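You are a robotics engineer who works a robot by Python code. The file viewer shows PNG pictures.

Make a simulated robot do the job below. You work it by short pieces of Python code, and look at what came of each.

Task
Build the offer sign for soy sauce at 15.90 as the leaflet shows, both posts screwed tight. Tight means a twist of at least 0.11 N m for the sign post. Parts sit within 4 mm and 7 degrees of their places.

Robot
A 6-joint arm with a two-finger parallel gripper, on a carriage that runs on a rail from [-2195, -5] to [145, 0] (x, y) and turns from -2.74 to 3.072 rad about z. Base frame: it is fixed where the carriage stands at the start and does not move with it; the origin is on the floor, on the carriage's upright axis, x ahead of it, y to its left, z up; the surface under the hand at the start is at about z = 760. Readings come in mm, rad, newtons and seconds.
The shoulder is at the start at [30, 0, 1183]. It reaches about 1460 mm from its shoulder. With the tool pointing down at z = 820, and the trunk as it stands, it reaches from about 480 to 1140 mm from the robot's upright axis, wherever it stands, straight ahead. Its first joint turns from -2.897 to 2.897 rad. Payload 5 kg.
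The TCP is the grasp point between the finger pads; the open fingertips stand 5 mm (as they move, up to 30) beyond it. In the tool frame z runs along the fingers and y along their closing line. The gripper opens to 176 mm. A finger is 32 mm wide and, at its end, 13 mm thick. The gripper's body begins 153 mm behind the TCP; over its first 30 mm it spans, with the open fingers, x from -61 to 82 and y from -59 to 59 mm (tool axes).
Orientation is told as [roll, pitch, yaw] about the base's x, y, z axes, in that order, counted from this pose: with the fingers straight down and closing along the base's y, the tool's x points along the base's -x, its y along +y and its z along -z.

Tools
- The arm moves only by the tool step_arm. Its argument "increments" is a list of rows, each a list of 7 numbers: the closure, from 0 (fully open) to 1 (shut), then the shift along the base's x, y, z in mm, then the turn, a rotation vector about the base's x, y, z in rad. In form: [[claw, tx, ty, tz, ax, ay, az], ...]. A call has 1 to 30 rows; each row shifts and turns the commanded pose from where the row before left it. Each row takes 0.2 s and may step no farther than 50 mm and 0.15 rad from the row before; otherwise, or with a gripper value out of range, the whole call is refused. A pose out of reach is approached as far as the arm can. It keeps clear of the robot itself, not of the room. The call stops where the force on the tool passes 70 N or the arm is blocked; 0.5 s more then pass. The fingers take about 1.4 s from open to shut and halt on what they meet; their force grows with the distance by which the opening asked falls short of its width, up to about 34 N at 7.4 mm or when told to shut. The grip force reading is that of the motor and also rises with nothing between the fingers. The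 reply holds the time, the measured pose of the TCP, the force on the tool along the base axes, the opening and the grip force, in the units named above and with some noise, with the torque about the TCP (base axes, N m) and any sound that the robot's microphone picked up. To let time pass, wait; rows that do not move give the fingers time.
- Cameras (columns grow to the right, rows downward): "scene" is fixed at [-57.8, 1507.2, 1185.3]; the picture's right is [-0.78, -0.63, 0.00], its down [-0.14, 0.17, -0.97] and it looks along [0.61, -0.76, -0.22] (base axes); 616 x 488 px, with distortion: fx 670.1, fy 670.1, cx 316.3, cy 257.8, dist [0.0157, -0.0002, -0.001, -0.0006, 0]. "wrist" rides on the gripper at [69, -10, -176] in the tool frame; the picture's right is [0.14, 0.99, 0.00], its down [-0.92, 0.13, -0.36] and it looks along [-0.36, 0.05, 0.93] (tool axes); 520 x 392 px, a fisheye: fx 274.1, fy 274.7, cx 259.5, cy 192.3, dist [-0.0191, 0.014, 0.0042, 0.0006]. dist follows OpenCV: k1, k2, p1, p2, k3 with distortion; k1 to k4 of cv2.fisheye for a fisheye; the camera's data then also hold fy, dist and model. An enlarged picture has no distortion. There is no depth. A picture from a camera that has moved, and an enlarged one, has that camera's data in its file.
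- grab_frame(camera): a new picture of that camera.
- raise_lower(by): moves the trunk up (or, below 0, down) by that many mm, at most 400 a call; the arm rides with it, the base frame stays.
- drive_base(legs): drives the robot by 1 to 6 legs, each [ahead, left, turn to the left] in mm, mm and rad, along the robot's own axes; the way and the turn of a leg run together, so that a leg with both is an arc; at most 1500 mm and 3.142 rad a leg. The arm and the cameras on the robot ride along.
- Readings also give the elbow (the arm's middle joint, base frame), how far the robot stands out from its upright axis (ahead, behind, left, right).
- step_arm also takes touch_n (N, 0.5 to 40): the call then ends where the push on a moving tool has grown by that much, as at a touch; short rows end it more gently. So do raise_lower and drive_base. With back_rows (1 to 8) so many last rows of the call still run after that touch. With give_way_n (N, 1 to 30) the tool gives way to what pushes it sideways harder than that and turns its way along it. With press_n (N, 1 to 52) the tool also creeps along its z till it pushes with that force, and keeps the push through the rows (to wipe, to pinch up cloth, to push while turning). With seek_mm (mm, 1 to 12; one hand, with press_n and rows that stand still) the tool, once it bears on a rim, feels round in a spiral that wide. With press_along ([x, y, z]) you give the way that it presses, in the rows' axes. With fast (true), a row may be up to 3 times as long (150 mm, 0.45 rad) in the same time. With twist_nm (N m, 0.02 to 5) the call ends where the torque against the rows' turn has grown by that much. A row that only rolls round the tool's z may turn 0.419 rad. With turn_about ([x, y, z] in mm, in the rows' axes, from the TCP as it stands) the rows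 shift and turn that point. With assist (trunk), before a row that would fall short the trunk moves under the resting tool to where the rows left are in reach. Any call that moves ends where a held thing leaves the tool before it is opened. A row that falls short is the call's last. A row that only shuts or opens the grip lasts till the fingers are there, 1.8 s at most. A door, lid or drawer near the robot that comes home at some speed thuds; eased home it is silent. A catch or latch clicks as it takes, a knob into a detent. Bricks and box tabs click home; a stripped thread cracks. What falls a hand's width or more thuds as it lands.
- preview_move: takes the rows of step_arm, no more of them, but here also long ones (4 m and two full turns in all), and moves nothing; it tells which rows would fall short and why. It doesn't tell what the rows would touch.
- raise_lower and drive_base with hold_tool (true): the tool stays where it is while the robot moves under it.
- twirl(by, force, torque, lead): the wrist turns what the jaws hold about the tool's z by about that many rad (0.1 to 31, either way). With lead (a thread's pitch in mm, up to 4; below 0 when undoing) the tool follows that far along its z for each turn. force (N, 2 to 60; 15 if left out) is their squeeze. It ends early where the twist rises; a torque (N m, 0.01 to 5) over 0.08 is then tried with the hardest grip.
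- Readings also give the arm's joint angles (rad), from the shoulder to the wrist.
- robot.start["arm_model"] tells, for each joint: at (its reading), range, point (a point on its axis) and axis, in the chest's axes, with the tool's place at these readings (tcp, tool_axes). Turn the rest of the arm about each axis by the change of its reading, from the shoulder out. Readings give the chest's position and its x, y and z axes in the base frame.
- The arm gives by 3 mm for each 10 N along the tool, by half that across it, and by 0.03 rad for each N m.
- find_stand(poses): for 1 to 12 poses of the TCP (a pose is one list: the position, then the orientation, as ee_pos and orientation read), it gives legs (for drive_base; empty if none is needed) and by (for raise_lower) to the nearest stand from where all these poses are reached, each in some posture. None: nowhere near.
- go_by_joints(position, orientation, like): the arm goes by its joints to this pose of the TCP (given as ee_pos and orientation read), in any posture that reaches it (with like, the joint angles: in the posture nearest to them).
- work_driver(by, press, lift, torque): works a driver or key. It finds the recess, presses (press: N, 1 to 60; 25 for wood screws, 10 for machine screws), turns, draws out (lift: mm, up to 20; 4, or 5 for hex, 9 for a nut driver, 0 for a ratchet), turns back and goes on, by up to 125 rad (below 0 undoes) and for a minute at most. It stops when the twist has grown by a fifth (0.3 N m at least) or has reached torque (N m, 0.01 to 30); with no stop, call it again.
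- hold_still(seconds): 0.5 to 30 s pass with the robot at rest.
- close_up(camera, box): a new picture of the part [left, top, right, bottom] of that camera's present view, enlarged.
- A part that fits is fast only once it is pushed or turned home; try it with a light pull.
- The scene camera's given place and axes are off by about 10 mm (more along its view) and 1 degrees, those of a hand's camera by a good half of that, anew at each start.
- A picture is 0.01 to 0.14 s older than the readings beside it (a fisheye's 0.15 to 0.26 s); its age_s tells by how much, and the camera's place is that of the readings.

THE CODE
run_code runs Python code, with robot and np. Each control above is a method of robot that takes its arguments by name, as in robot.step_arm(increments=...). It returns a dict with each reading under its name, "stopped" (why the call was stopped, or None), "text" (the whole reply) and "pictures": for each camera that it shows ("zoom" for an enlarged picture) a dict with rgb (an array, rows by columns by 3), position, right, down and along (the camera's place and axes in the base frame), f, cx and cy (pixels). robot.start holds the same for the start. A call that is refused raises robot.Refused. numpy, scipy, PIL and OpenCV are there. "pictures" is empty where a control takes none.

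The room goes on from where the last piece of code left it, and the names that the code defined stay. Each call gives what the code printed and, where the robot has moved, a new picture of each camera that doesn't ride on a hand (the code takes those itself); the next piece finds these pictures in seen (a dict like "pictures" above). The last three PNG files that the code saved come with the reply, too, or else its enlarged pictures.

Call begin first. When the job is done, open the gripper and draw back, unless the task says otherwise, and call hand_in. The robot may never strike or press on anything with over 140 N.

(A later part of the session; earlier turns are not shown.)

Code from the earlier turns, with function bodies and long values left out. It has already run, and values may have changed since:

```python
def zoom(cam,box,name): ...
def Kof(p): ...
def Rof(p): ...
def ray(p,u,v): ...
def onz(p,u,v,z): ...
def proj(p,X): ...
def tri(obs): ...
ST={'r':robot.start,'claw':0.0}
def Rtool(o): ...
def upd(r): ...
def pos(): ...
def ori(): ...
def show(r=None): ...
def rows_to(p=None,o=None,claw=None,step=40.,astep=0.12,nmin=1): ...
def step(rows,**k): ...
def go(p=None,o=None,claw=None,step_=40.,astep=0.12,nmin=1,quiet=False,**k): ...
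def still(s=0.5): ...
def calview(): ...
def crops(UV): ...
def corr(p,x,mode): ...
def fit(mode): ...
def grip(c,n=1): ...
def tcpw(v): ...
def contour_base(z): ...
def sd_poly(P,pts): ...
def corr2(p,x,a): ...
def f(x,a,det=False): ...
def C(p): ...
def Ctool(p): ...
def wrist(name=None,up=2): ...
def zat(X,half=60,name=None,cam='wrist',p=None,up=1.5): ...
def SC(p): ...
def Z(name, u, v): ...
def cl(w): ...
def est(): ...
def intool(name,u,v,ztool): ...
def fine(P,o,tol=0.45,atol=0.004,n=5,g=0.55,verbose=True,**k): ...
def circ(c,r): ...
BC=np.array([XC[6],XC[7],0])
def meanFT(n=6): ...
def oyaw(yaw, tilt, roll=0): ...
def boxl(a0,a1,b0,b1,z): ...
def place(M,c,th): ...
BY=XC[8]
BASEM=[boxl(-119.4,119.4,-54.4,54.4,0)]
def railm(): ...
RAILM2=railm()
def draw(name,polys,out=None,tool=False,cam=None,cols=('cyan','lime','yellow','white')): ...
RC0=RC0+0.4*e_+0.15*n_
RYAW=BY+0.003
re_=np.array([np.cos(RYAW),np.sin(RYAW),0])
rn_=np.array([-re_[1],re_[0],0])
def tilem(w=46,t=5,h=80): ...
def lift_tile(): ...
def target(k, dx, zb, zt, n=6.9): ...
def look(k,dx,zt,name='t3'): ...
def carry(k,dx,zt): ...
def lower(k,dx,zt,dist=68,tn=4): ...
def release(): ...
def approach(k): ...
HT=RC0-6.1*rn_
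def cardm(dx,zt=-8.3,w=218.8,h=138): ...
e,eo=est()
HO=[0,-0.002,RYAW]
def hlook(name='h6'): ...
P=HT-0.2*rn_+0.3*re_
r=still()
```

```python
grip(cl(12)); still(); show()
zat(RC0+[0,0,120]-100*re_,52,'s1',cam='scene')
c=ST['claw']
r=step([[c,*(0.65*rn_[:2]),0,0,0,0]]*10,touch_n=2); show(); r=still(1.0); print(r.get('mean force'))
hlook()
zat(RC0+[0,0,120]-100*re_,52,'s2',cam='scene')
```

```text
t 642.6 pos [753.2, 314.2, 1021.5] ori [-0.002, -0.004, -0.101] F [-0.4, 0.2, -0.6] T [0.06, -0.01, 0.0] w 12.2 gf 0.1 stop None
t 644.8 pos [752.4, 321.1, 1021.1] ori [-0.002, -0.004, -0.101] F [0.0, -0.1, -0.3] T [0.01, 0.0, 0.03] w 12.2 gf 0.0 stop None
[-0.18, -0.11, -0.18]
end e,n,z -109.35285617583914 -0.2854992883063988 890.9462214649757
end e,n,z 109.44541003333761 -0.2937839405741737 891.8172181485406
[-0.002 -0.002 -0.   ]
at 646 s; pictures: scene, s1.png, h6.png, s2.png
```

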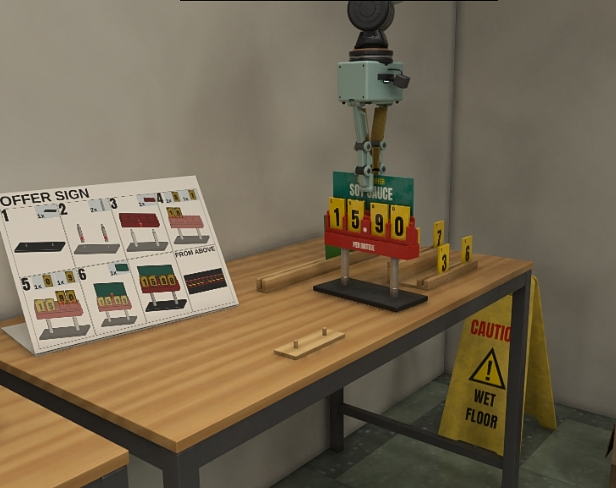

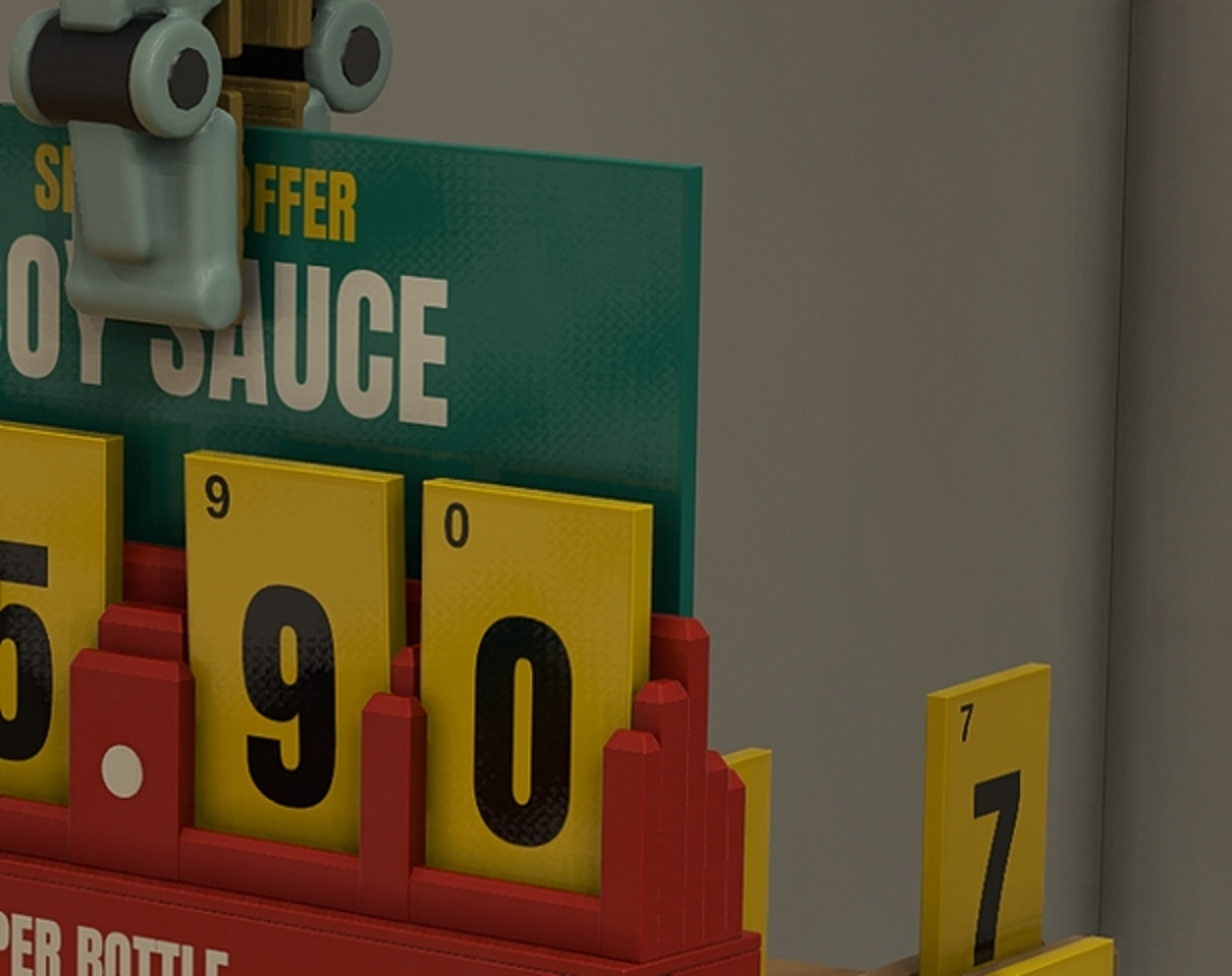

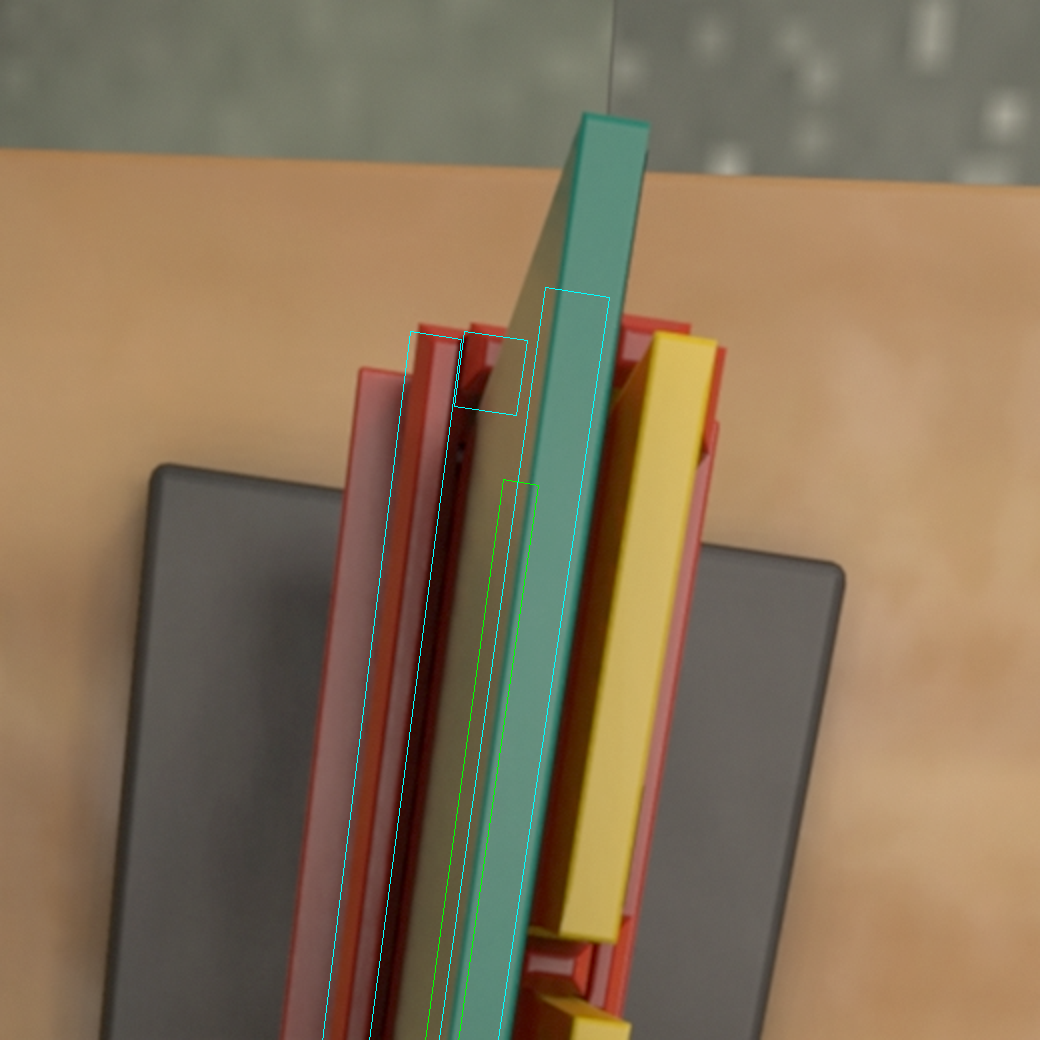

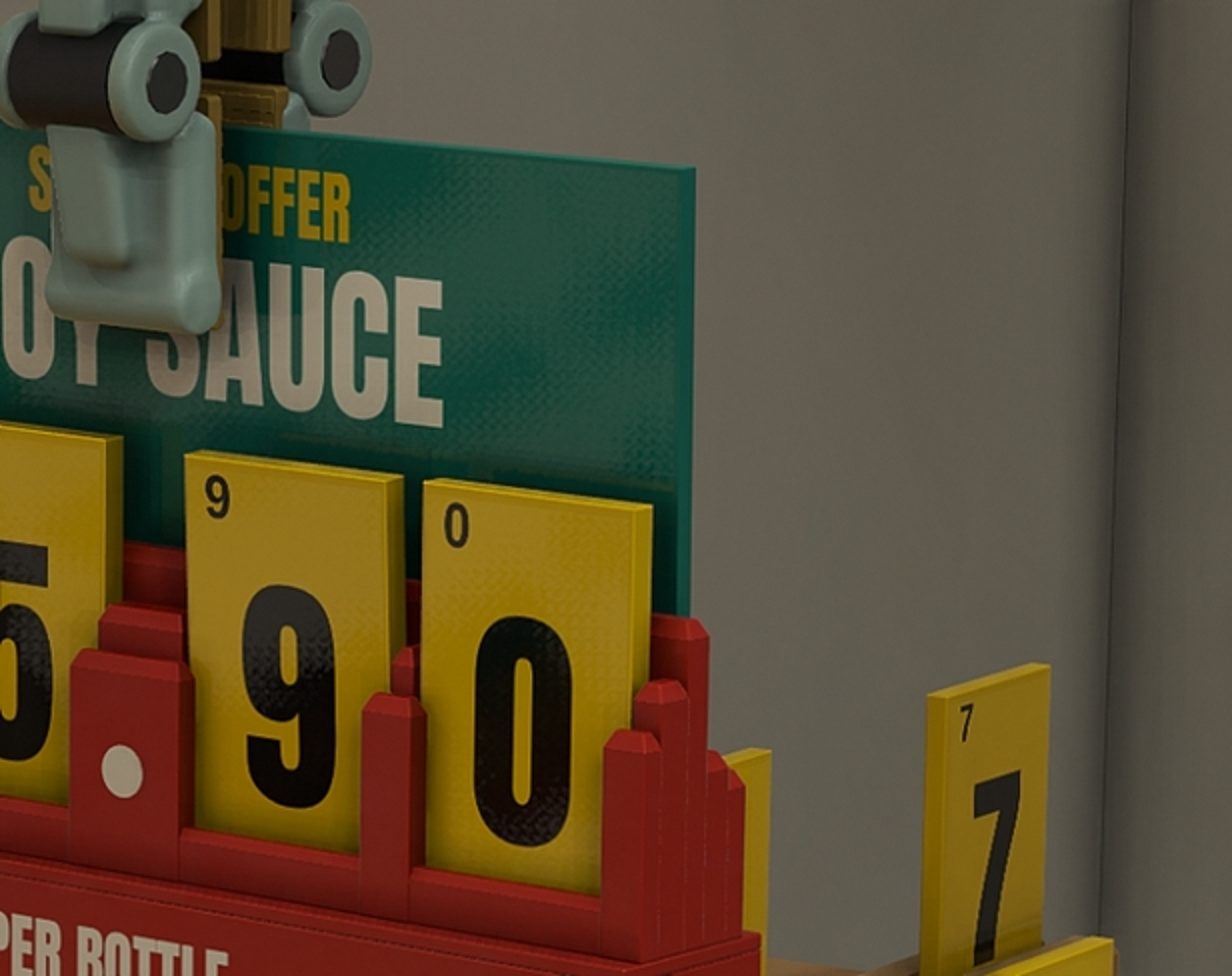

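```python
grip(cl(24)); grip(cl(40)); still(1.0)
zat(RC0+[0,0,120]-100*re_,52,'s1',cam='scene')
step([[ST['claw'],0,0,10,0,0,0]]*3+[[ST['claw'],0,0,25,0,0,0]]*2); 
go([790,325,1130],[0,0,RYAW],claw=0.0); still(2.0)
zat(RC0+[0,0,120],135,'f1')
go([680,335,1110],[0,0,RYAW]); still(); zat(RC0+[0,0,100],125,'f2')
```

```text
t 650.9 pos [790.1, 324.6, 1132.0] ori [0.0, 0.011, -0.102] F [0.2, 0.5, 0.3] T [-0.01, 0.07, -0.02] w 175.6 gf 0.2 stop None
t 653.9 pos [679.0, 336.6, 1108.0] ori [0.001, -0.014, -0.096] F [-0.3, 0.7, 0.0] T [-0.03, 0.03, -0.02] w 175.6 gf 0.2 stop None
at 654 s; pictures: scene, s1.png, f1.png, f2.png
```

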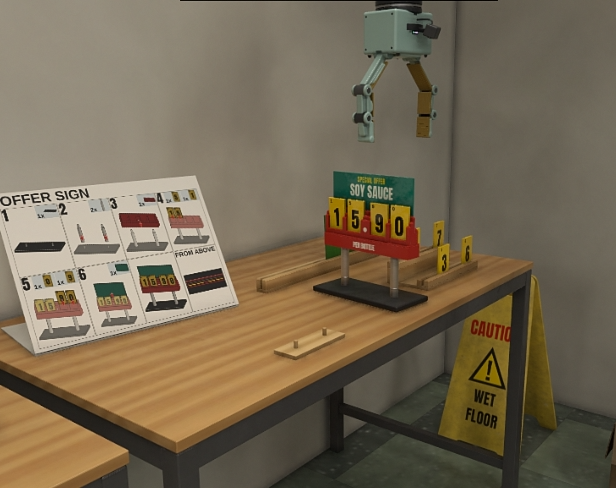

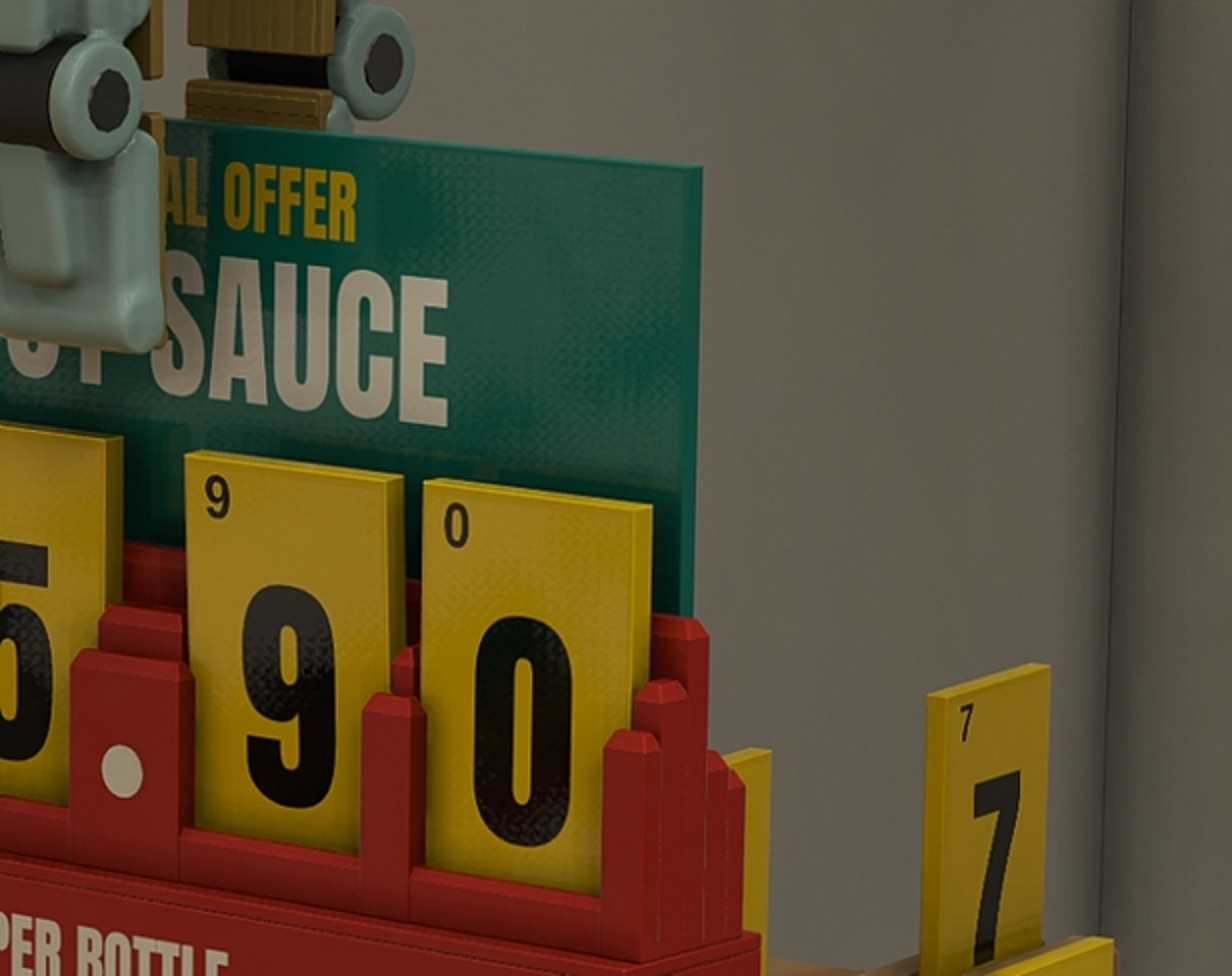

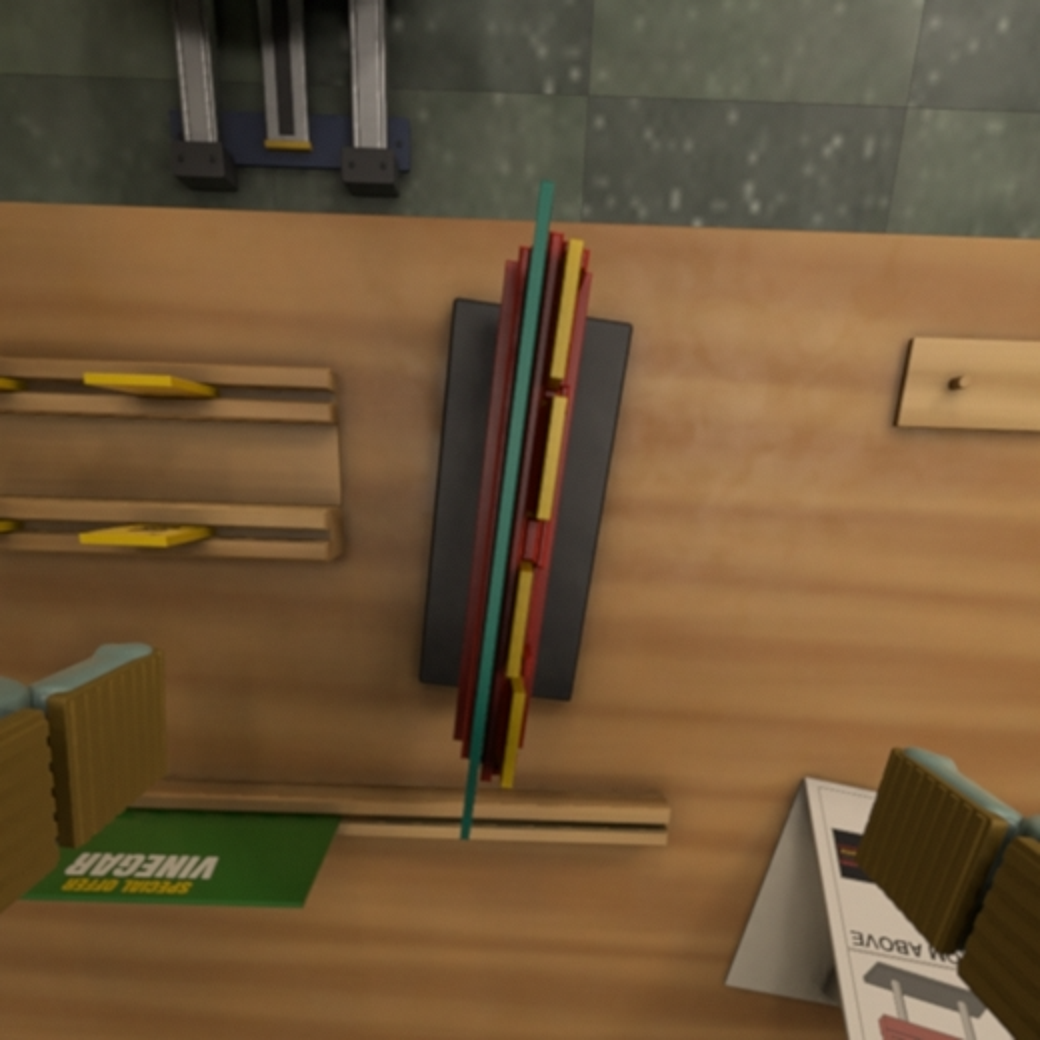

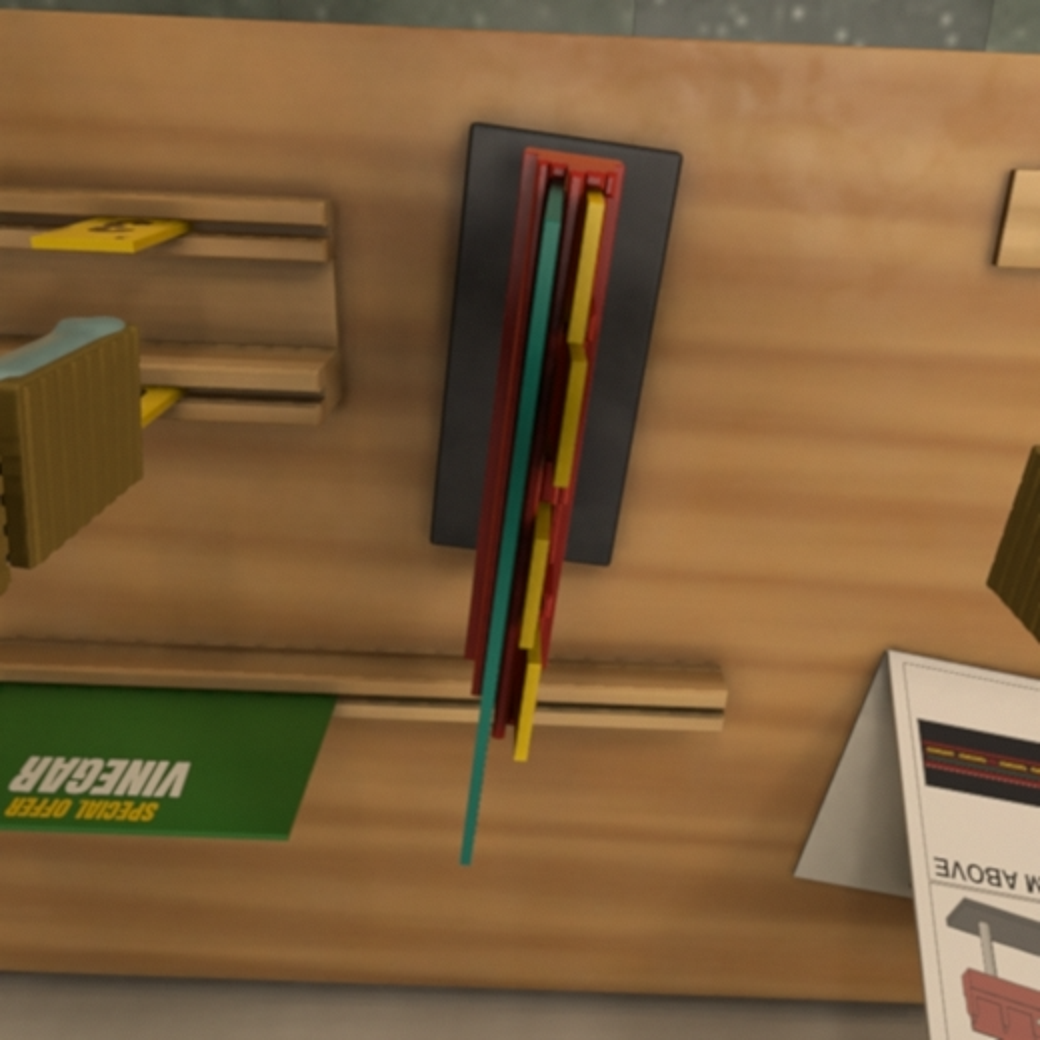

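```python
def rl(X): d=X-RC0; return np.array([d@re_,d@rn_,X[2]]).round(1)
for nm,a,b in(('card near',(547,183),(552,222)),('card far',(465,839),(465,864)),('0 near',(577,240),(596,195)),('0 far',(556,384),(576,344)),('9 far',(543,519),(561,487)),('5 far',(513,676),(526,647)),('1 far',(507,787),(520,761)),('rail near back',(505,260),(523,161)),('rail far back',(455,739),(465,658))):
    X,res=tri([Z('f1',*a),Z('f2',*b)]); print(nm,rl(X),res.round(1))
draw('f1',place(BASEM,BC+[0,0,771.5],BY)+place(RAILM2[:1],RC0,RYAW),out='f1o')
go([640,150,1150],[0,0,0]); go([640,0,1130],[0,0,0]); still(3.0); show()
zat(RC0+[0,0,30],105,'s1',cam='scene')
wrist('w9')
```

```text
card near [-109.6   -5.7 1030.7] [0.2 0.2]
card far [ 111.    -6.  1027.7] [0.5 0.5]
0 near [-112.     7.7  966.8] [0.6 0.6]
0 far [-62.8   7.8 968.1] [0.1 0.1]
9 far [-11.9   9.9 973.2] [0.2 0.2]
5 far [ 55.7   6.2 972.6] [0.5 0.5]
1 far [108.9  10.5 972.4] [0.5 0.5]
rail near back [-114.9  -19.7  907.1] [0. 0.]
rail far back [116.2 -18.9 892.7] [0.7 0.7]
t 655.9 pos [639.8, 150.0, 1150.0] ori [0.008, -0.003, -0.003] F [-0.5, 0.5, 0.3] T [0.04, 0.01, -0.05] w 175.6 gf 0.1 stop None
t 657.2 pos [640.2, -0.6, 1128.9] ori [0.008, -0.002, -0.001] F [0.1, -0.2, 0.8] T [-0.03, 0.01, 0.0] w 175.6 gf 0.1 stop None
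t 660.2 pos [640.4, 0.3, 1129.8] ori [-0.007, -0.001, -0.001] F [-0.3, 0.3, -1.3] T [-0.01, 0.01, 0.01] w 175.6 gf 0.2 stop None
at 660 s; pictures: scene, f1o.png, s1.png, w9.png
```

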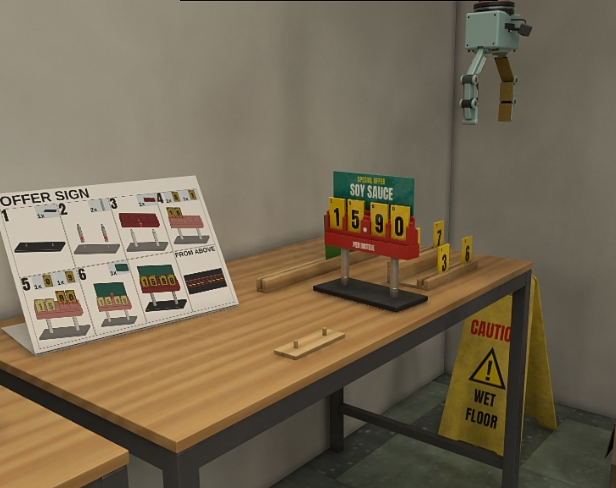

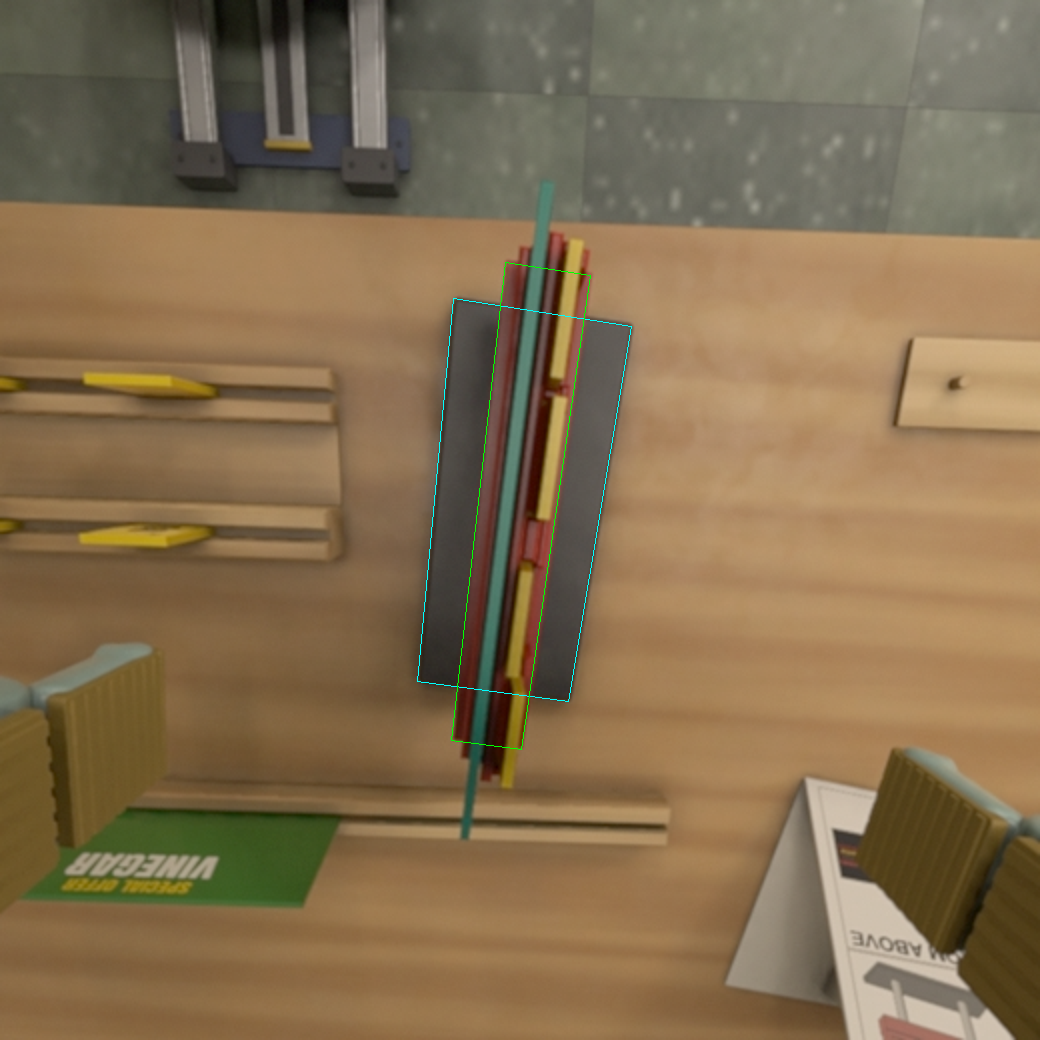

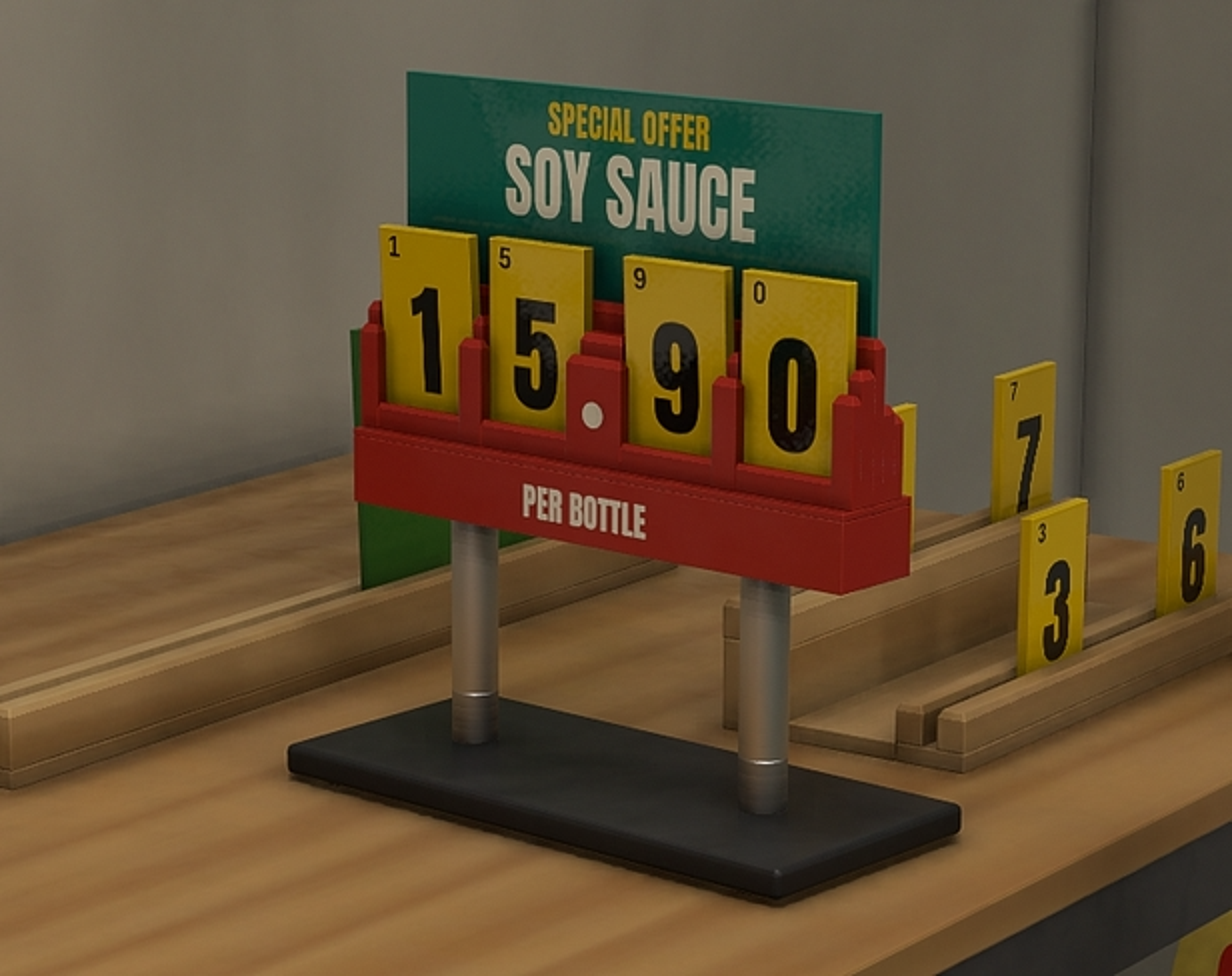

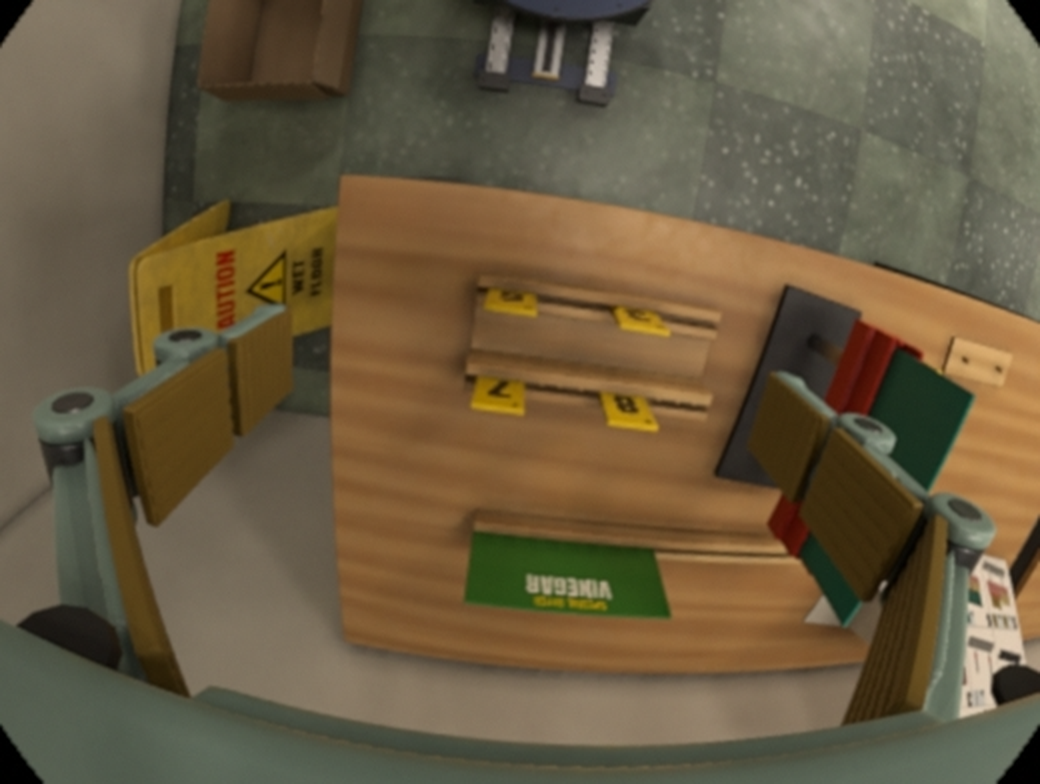

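Request:
hand_in()

```text
Handed in.
```

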